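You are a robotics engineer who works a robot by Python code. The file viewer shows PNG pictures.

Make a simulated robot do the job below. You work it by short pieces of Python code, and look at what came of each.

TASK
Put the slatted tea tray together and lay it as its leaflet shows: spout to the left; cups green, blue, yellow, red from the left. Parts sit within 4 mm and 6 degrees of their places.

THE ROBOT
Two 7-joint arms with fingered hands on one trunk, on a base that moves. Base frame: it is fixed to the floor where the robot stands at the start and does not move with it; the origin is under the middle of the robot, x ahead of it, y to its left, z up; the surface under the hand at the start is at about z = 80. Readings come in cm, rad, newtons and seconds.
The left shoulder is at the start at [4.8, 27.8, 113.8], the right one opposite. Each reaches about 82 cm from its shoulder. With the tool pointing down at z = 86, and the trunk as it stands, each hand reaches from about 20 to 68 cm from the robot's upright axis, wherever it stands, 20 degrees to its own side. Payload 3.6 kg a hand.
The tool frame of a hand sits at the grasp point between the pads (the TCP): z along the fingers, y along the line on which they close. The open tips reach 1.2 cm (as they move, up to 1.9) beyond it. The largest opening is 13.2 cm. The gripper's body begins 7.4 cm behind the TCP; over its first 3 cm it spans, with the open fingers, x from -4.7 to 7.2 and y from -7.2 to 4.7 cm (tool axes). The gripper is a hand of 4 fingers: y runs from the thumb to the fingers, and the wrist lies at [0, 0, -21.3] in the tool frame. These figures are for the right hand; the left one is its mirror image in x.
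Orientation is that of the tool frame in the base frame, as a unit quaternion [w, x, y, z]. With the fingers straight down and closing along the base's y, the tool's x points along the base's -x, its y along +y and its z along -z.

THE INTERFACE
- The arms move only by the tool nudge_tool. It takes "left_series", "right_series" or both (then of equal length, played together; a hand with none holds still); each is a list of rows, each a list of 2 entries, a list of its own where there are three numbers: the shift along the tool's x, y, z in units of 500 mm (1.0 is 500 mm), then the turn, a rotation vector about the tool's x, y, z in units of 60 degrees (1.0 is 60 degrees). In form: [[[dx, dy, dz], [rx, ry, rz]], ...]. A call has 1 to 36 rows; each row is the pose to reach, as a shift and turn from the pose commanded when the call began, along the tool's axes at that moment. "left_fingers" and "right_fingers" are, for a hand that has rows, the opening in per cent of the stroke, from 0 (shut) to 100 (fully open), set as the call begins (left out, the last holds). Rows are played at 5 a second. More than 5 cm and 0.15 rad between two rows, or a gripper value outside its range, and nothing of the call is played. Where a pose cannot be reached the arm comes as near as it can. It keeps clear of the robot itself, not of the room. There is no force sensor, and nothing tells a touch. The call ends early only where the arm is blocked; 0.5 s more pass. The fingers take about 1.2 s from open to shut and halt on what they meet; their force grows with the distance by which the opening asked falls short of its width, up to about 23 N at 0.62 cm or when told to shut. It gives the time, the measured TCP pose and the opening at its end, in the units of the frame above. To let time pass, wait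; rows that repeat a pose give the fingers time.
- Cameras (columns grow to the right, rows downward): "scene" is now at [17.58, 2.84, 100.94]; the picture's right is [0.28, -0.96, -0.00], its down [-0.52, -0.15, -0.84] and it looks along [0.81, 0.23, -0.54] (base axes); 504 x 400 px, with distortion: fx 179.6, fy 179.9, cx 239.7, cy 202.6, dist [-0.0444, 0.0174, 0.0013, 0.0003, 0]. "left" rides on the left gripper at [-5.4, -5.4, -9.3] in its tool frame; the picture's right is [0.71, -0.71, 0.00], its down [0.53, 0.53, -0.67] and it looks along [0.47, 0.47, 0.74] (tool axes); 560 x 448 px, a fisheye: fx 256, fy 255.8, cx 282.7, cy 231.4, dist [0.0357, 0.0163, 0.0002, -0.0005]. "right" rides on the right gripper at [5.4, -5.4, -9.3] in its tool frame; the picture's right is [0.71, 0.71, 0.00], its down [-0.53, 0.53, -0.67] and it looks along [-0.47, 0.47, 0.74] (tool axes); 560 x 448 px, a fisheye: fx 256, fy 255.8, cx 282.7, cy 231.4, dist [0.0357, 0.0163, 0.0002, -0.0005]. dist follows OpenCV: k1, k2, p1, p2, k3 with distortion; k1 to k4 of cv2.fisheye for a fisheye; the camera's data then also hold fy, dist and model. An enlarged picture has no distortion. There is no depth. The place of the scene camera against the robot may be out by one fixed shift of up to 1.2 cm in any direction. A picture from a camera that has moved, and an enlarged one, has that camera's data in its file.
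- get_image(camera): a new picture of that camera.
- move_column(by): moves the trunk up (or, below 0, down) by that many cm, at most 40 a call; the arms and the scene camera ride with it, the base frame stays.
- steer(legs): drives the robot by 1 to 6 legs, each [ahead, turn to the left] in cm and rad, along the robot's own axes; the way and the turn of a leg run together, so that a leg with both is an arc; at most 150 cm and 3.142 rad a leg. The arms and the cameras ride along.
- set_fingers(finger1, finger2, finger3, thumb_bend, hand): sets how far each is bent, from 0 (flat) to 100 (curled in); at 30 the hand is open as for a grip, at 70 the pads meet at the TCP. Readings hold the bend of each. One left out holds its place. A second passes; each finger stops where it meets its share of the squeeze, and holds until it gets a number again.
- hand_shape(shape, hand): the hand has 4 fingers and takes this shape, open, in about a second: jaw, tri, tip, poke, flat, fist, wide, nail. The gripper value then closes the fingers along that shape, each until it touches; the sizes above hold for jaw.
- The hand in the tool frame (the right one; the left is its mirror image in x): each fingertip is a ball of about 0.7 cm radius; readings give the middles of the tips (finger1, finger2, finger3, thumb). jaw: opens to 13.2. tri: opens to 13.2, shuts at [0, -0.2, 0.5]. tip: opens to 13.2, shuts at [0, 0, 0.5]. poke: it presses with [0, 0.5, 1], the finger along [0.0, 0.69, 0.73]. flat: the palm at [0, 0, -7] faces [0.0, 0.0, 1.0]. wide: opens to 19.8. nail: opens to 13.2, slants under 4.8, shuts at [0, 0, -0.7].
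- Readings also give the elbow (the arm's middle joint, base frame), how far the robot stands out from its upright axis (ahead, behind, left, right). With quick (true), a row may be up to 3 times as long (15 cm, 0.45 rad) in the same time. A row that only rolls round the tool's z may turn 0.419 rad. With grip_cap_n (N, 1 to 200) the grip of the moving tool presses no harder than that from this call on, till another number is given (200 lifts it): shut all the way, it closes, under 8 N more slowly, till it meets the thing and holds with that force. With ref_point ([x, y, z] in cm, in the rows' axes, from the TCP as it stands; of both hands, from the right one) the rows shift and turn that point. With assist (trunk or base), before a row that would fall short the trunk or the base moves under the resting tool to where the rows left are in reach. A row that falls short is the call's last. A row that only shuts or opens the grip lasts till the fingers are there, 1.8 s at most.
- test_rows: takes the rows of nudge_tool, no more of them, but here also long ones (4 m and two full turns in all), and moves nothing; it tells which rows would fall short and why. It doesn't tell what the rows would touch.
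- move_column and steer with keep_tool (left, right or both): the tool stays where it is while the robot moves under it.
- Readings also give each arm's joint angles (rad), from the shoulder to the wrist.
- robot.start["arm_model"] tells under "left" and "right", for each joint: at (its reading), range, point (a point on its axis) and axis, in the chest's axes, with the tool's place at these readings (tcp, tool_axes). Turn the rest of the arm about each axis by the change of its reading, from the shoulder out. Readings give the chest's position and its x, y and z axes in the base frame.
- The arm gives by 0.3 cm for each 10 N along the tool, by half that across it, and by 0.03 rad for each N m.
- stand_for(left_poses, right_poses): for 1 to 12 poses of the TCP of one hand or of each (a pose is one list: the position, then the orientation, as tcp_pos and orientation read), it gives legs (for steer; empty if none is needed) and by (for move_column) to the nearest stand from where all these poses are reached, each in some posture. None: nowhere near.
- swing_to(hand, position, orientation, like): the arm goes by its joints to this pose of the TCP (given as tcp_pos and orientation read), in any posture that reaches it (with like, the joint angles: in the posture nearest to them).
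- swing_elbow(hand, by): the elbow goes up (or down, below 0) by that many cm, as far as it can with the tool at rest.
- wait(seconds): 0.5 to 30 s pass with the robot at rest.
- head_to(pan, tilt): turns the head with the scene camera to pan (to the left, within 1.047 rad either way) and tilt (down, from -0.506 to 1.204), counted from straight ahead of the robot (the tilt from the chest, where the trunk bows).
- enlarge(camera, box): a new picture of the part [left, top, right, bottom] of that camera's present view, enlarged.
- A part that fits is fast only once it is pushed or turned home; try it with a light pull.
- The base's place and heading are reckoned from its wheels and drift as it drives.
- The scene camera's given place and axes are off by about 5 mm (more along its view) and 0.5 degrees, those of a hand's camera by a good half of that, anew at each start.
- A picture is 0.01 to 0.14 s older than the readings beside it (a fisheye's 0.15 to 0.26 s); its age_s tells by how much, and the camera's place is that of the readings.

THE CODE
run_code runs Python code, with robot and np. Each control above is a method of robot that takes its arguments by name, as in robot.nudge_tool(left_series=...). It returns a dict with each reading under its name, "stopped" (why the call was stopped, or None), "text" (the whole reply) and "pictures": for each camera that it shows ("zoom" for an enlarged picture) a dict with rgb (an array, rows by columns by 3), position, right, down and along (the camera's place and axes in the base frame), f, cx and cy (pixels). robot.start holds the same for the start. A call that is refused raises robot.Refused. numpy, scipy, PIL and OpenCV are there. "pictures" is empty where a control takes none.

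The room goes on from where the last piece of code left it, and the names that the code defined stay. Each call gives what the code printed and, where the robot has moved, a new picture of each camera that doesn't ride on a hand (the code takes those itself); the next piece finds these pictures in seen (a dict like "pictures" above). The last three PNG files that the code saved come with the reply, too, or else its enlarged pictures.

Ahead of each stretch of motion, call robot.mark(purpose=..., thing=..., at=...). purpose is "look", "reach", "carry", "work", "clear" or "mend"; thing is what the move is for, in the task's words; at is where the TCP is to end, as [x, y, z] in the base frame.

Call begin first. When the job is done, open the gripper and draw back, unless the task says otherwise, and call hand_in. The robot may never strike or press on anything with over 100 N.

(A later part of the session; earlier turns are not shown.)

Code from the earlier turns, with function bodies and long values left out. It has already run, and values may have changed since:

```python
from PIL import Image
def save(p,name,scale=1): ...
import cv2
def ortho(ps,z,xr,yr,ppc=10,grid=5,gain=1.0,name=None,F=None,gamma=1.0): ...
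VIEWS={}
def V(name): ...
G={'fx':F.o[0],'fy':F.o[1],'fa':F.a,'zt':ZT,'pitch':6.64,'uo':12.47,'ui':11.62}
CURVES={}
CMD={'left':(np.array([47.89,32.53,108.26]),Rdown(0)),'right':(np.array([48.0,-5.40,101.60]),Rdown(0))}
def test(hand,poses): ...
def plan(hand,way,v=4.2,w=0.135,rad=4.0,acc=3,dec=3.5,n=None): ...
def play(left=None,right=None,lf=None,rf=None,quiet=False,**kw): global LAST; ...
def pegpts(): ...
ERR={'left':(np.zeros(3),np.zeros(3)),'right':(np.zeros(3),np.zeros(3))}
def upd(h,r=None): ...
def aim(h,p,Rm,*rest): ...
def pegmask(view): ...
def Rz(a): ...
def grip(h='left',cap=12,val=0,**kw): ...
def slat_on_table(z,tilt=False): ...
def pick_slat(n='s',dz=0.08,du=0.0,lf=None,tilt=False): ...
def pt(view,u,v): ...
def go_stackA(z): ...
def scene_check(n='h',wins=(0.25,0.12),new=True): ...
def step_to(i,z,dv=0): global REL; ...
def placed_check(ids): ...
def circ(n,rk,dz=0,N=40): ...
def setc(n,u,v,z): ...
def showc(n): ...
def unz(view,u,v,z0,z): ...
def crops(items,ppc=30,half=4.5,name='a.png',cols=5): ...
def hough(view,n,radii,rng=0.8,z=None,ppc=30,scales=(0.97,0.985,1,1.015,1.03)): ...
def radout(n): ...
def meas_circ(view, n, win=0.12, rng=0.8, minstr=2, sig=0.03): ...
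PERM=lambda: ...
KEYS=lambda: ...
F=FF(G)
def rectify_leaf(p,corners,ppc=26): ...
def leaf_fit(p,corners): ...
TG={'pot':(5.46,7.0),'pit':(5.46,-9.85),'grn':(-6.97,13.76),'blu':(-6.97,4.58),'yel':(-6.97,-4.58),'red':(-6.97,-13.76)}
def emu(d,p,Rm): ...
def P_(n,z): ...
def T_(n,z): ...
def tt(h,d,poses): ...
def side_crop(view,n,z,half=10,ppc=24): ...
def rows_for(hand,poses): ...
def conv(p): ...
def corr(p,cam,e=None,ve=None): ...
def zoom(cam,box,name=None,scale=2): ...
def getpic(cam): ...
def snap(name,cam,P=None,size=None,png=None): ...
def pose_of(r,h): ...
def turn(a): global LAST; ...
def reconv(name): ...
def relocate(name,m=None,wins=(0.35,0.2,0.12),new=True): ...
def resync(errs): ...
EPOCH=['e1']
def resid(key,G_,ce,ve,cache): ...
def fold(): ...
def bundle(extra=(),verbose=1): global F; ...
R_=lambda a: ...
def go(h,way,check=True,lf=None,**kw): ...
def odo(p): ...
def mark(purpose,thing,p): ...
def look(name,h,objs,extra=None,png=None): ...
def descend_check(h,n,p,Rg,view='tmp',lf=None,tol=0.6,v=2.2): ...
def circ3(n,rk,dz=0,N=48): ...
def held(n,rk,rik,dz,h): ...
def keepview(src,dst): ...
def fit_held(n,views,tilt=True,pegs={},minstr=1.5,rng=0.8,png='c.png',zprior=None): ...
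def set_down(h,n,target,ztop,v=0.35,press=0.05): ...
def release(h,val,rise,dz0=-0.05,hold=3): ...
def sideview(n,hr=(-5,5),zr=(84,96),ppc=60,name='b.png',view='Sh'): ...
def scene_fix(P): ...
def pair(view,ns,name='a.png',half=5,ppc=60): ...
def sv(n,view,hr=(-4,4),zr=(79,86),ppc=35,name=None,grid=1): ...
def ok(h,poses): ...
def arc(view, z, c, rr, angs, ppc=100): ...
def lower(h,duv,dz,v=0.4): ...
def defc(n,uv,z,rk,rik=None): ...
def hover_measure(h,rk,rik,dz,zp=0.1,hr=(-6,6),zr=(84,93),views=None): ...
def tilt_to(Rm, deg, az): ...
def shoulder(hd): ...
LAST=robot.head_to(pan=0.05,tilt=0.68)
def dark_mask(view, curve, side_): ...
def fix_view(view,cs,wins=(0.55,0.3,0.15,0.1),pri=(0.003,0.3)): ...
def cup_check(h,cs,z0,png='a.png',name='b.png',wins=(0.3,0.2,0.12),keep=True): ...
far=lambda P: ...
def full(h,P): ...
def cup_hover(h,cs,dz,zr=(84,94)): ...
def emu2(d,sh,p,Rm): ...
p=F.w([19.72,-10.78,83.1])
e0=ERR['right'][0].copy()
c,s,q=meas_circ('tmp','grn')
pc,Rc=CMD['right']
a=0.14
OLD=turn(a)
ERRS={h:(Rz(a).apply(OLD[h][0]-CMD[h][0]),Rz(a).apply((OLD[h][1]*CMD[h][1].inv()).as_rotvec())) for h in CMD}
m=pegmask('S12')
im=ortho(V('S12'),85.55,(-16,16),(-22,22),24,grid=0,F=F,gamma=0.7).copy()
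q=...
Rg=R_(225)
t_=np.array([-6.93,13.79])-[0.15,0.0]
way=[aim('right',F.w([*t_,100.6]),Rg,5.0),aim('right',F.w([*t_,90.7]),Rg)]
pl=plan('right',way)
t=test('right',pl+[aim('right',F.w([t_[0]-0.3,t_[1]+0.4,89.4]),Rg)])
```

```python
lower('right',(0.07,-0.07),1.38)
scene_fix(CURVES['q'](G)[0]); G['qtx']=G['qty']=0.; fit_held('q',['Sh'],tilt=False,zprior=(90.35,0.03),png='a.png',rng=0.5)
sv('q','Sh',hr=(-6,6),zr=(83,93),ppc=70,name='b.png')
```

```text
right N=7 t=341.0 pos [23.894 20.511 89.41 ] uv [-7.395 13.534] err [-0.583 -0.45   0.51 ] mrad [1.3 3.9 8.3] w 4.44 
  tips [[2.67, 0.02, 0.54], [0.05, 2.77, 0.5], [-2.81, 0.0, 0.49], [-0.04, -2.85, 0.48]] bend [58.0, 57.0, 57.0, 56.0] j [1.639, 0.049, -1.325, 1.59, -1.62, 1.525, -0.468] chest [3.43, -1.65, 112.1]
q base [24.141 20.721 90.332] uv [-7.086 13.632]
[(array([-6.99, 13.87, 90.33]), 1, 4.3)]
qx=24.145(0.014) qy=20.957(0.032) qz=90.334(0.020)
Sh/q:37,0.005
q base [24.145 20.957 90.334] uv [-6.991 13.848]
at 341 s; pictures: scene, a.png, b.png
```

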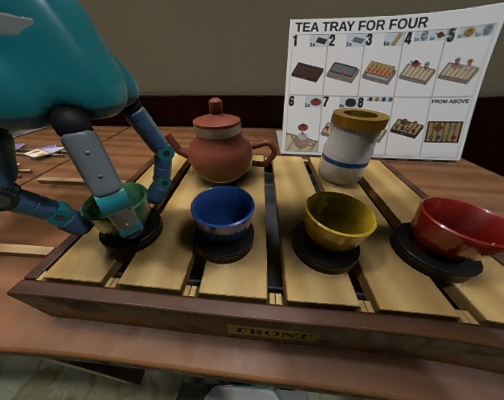

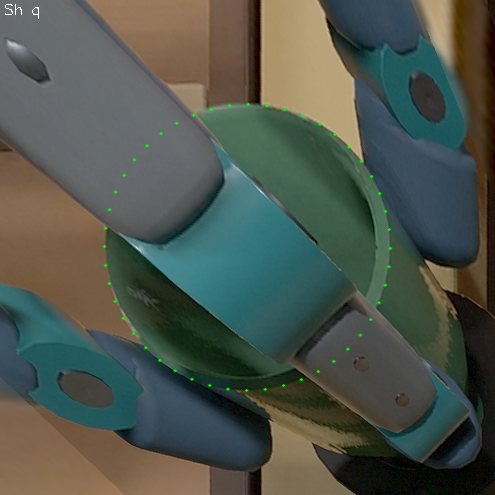

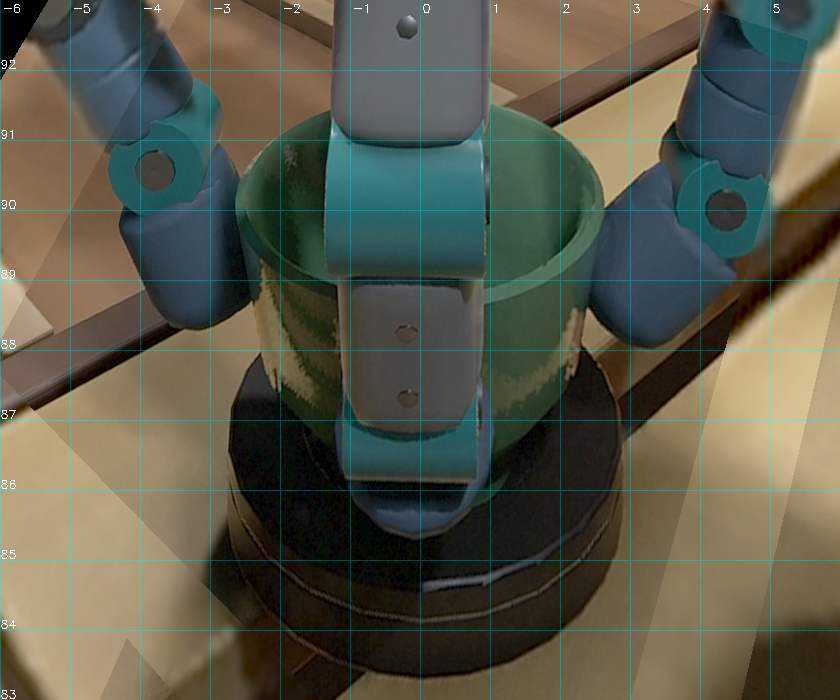

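```python
Rg=R_(225); hp=F.w([-1,-33,102]); mark('clear','green cup',hp)
pc,Rc=CMD['right']; ERR['right']=(np.array([-0.3,-0.1,0.35]),np.array([0.002,0.004,0.005]))
way=[(pc+[0,0,11.0],Rc,4.0),aim('right',F.w([-4,0,101.5]),Rg,6.0),aim('right',hp,Rg)]
pl=plan('right',way); print(np.array([F.l(q[0]) for q in pl]).round(1))
t=test('right',pl); assert t.startswith('every'),t
release('right',58,0,0.0)
r=play(right=pl+[pl[-1]]); upd('right')
defc('Cg',TG['grn'],90.35,'cupR')
allc=['Cg','Cb','Cy','Cr']
defc('L',(5.3,7.05),93.72,'lidR'); defc('St',(5.5,-9.75),94.7,'strR','strr')
scene_fix(np.vstack([CURVES[c](G)[0] for c in allc+['c1','c2','c3','c4','L','St','pot','pit']]+[F.w([[5.43,v,z] for v in(-1,7,14,-10) for z in(87,90,93,96)])]))
for c in allc: fit_held(c,['Sh'],tilt=False,zprior=(90.345,0.015),png=None,rng=0.5)
crops([('Sh',c) for c in allc],ppc=33,cols=4,name='a.png')
a=sv('pot','Sh',hr=(-9,9),zr=(84,98),ppc=40); b=sv('pit','Sh',hr=(-5,5),zr=(84,98),ppc=40); Image.fromarray(np.hstack([a,b])).save('b.png')
save(VIEWS['Sh']['full'],'c.png',2)
```

```text
[[ -6.7  13.7  89.6]
 [ -6.7  13.7  91.7]
 [ -6.7  13.7  95.1]
 [ -6.5  12.7  99. ]
 [ -5.6   9.  100.3]
 [ -4.8   4.9 100.7]
 [ -4.    0.9 101. ]
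 [ -3.4  -3.2 101.2]
 [ -3.   -7.3 101.3]
 [ -2.6 -11.4 101.3]
 [ -2.3 -15.6 101.4]
 [ -1.9 -19.7 101.4]
 [ -1.5 -23.8 101.5]
 [ -1.2 -27.8 101.6]
 [ -0.9 -30.7 101.6]
 [ -0.7 -32.4 101.6]
 [ -0.7 -33.  101.6]]
right N=18 t=346.6 pos [ 47.869 -20.055 102.14 ] uv [ -1.025 -33.155] err [-0.263 -0.252  0.49 ] mrad [3.7 5.1 2.4] w 7.62 
  tips [[4.53, 0.05, 0.52], [0.01, 4.38, 0.59], [-4.35, 0.0, 0.47], [0.02, -4.46, 0.57]] bend [47.0, 47.0, 47.0, 47.0] j [1.192, 1.639, -0.829, 2.239, -1.248, 1.649, -1.377] chest [3.52, -1.53, 112.23]
[(array([-7.  , 13.83, 90.35]), 1, 6.0)]
Cgx=24.126(0.011) Cgy=20.894(0.022) Cgz=90.352(0.013)
Sh/Cg:48,0.007
Cg base [24.126 20.894 90.352] uv [-7.032 13.798]
[(array([-6.83,  4.54, 90.36]), 1, 6.0)]
Cbx=27.895(0.014) Cby=12.404(0.011) Cbz=90.347(0.012)
Sh/Cb:48,0.003
Cb base [27.895 12.404 90.347] uv [-6.851  4.511]
[(array([-6.96, -4.66, 90.34]), 1, 5.8)]
Cyx=31.377(0.018) Cyy=3.920(0.008) Cyz=90.339(0.012)
Sh/Cy:48,0.003
Cy base [31.377  3.92  90.339] uv [-6.93 -4.66]
[(array([ -6.97, -13.76,  90.34]), 1, 4.5)]
Crx=34.870(0.028) Cry=-4.486(0.017) Crz=90.349(0.014)
Sh/Cr:35,0.004
Cr base [34.87  -4.486 90.349] uv [ -6.971 -13.763]
at 347 s; pictures: scene, a.png, b.png, c.png
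```

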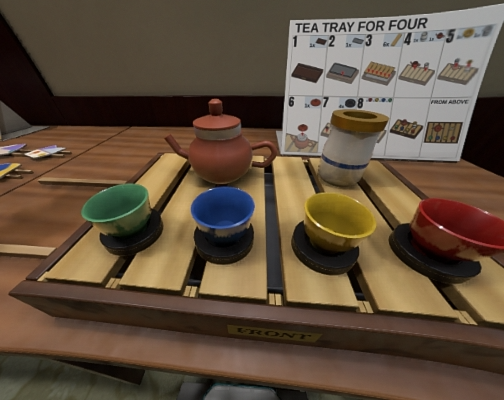

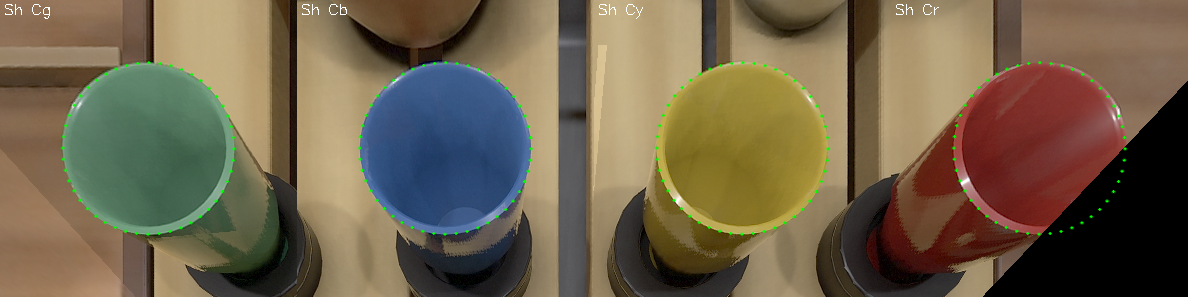

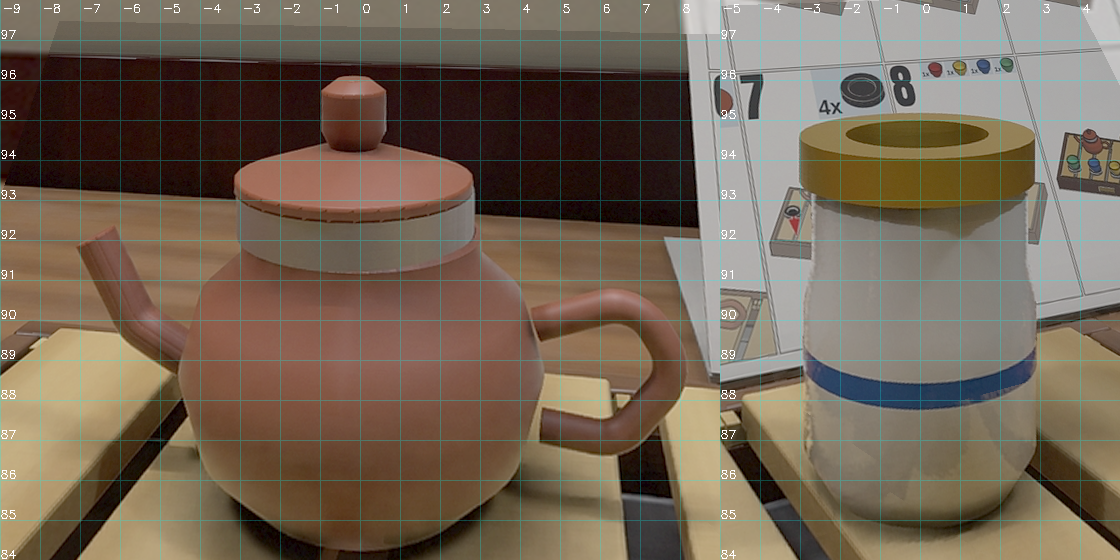

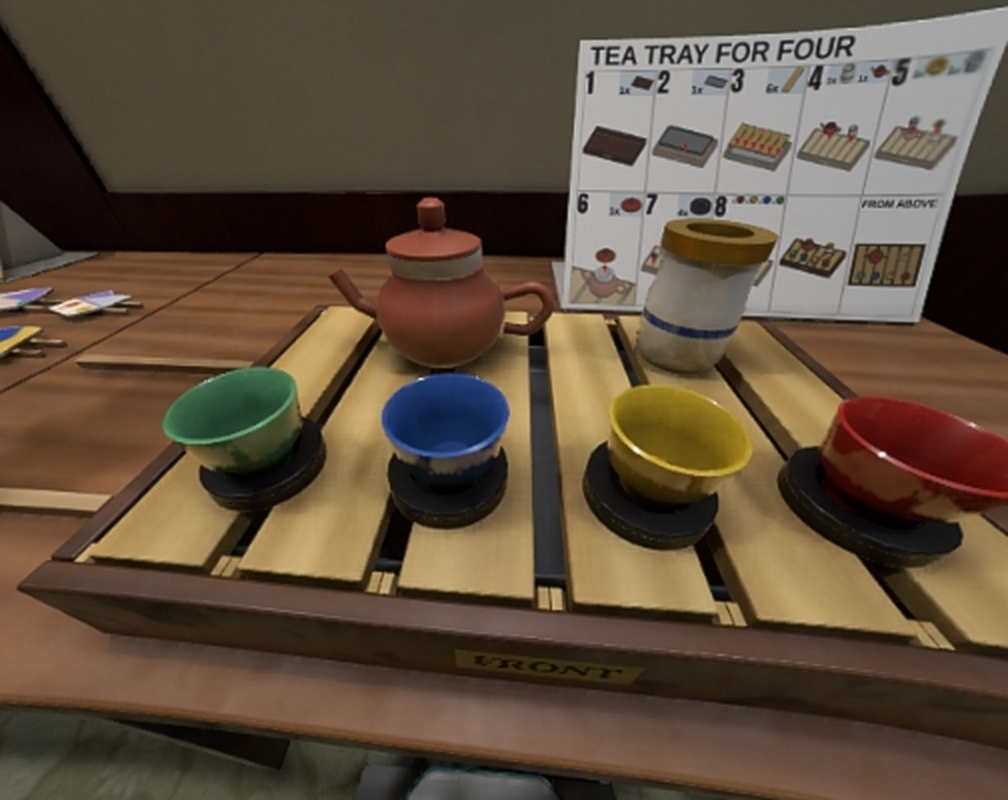

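```python
a=zoom('scene',[418,112,470,153]); b=zoom('scene',[385,110,428,144])
Image.fromarray(np.hstack([cv2.resize(a['rgb'],(630,500),interpolation=cv2.INTER_CUBIC),cv2.resize(b['rgb'],(630,500),interpolation=cv2.INTER_CUBIC)])).save('a.png')
# strainer, lid, pot and pitcher from the scene picture
fit_held('St',['Sh'],tilt=False,zprior=(94.68,0.03),png=None,rng=0.5)
for c in('c1','c2','c3','c4'): showc(c)
crops([('Sh',c) for c in('c1','c2','c3','c4')],ppc=33,cols=4,name='b.png')
im=ortho(V('Sh'),86.0,(-15,15),(-22,22),24,grid=0,F=F,gamma=0.7).copy()
for n,r_ in(('pot',0),('pit',0)):
    q=TG[n]; cv2.drawMarker(im,(int((22-q[1])*24),int((15-q[0])*24)),(0,255,0),0,14,1)
Image.fromarray(im).save('c.png'); print(TG)
```

```text
[(array([ 5.79, -9.86, 94.62]), 0.985, 6.0)]
Stx=44.893(0.073) Sty=4.066(0.010) Stz=94.663(0.014)
Sh/St:48,0.001 Sh/St_i:48,0.002
St base [44.893  4.066 94.663] uv [ 5.584 -9.767]
c1 base [24.235 20.963 87.137] uv [-6.905 13.819]
c2 base [27.815 12.469 87.124] uv [-6.9    4.601]
c3 base [31.161  4.012 87.13 ] uv [-7.095 -4.491]
c4 base [34.833 -4.425 87.123] uv [ -6.981 -13.692]
{'pot': (5.46, 7.0), 'pit': (5.46, -9.85), 'grn': (-6.97, 13.76), 'blu': (-6.97, 4.58), 'yel': (-6.97, -4.58), 'red': (-6.97, -13.76)}
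at 347 s; pictures: a.png, b.png, c.png
```

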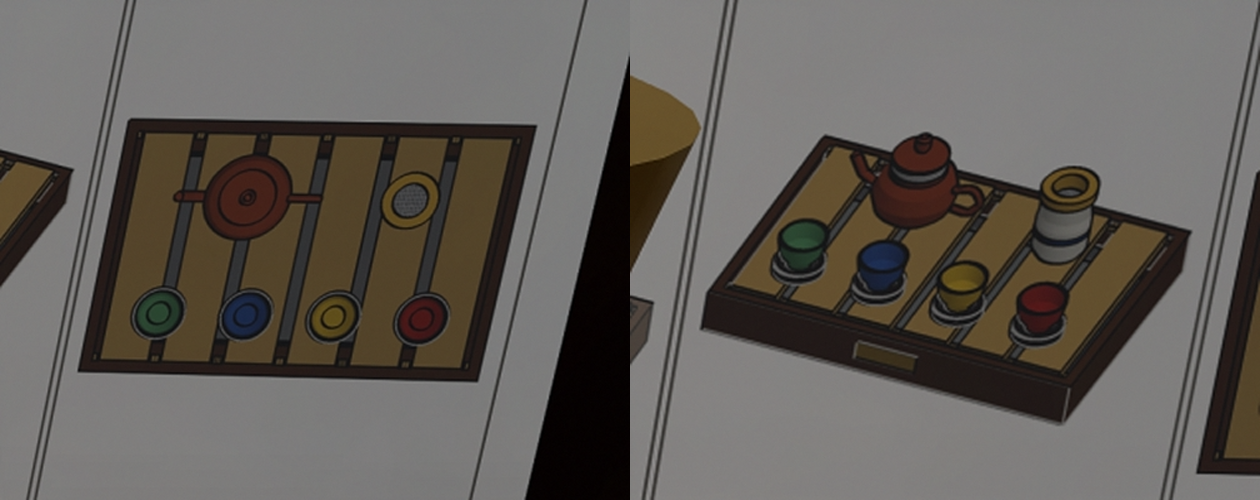

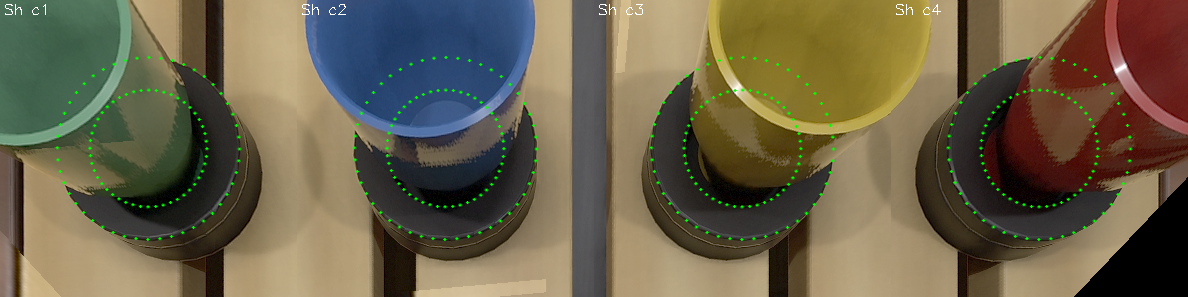

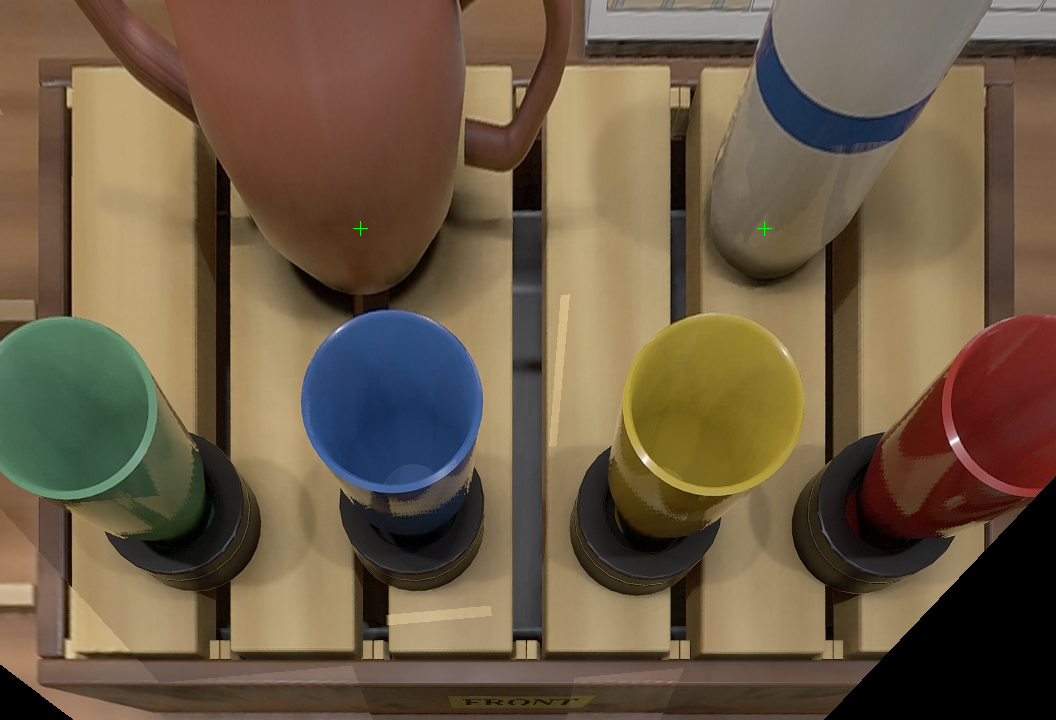

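Request:
hand_in()

```text
Handed in.
```

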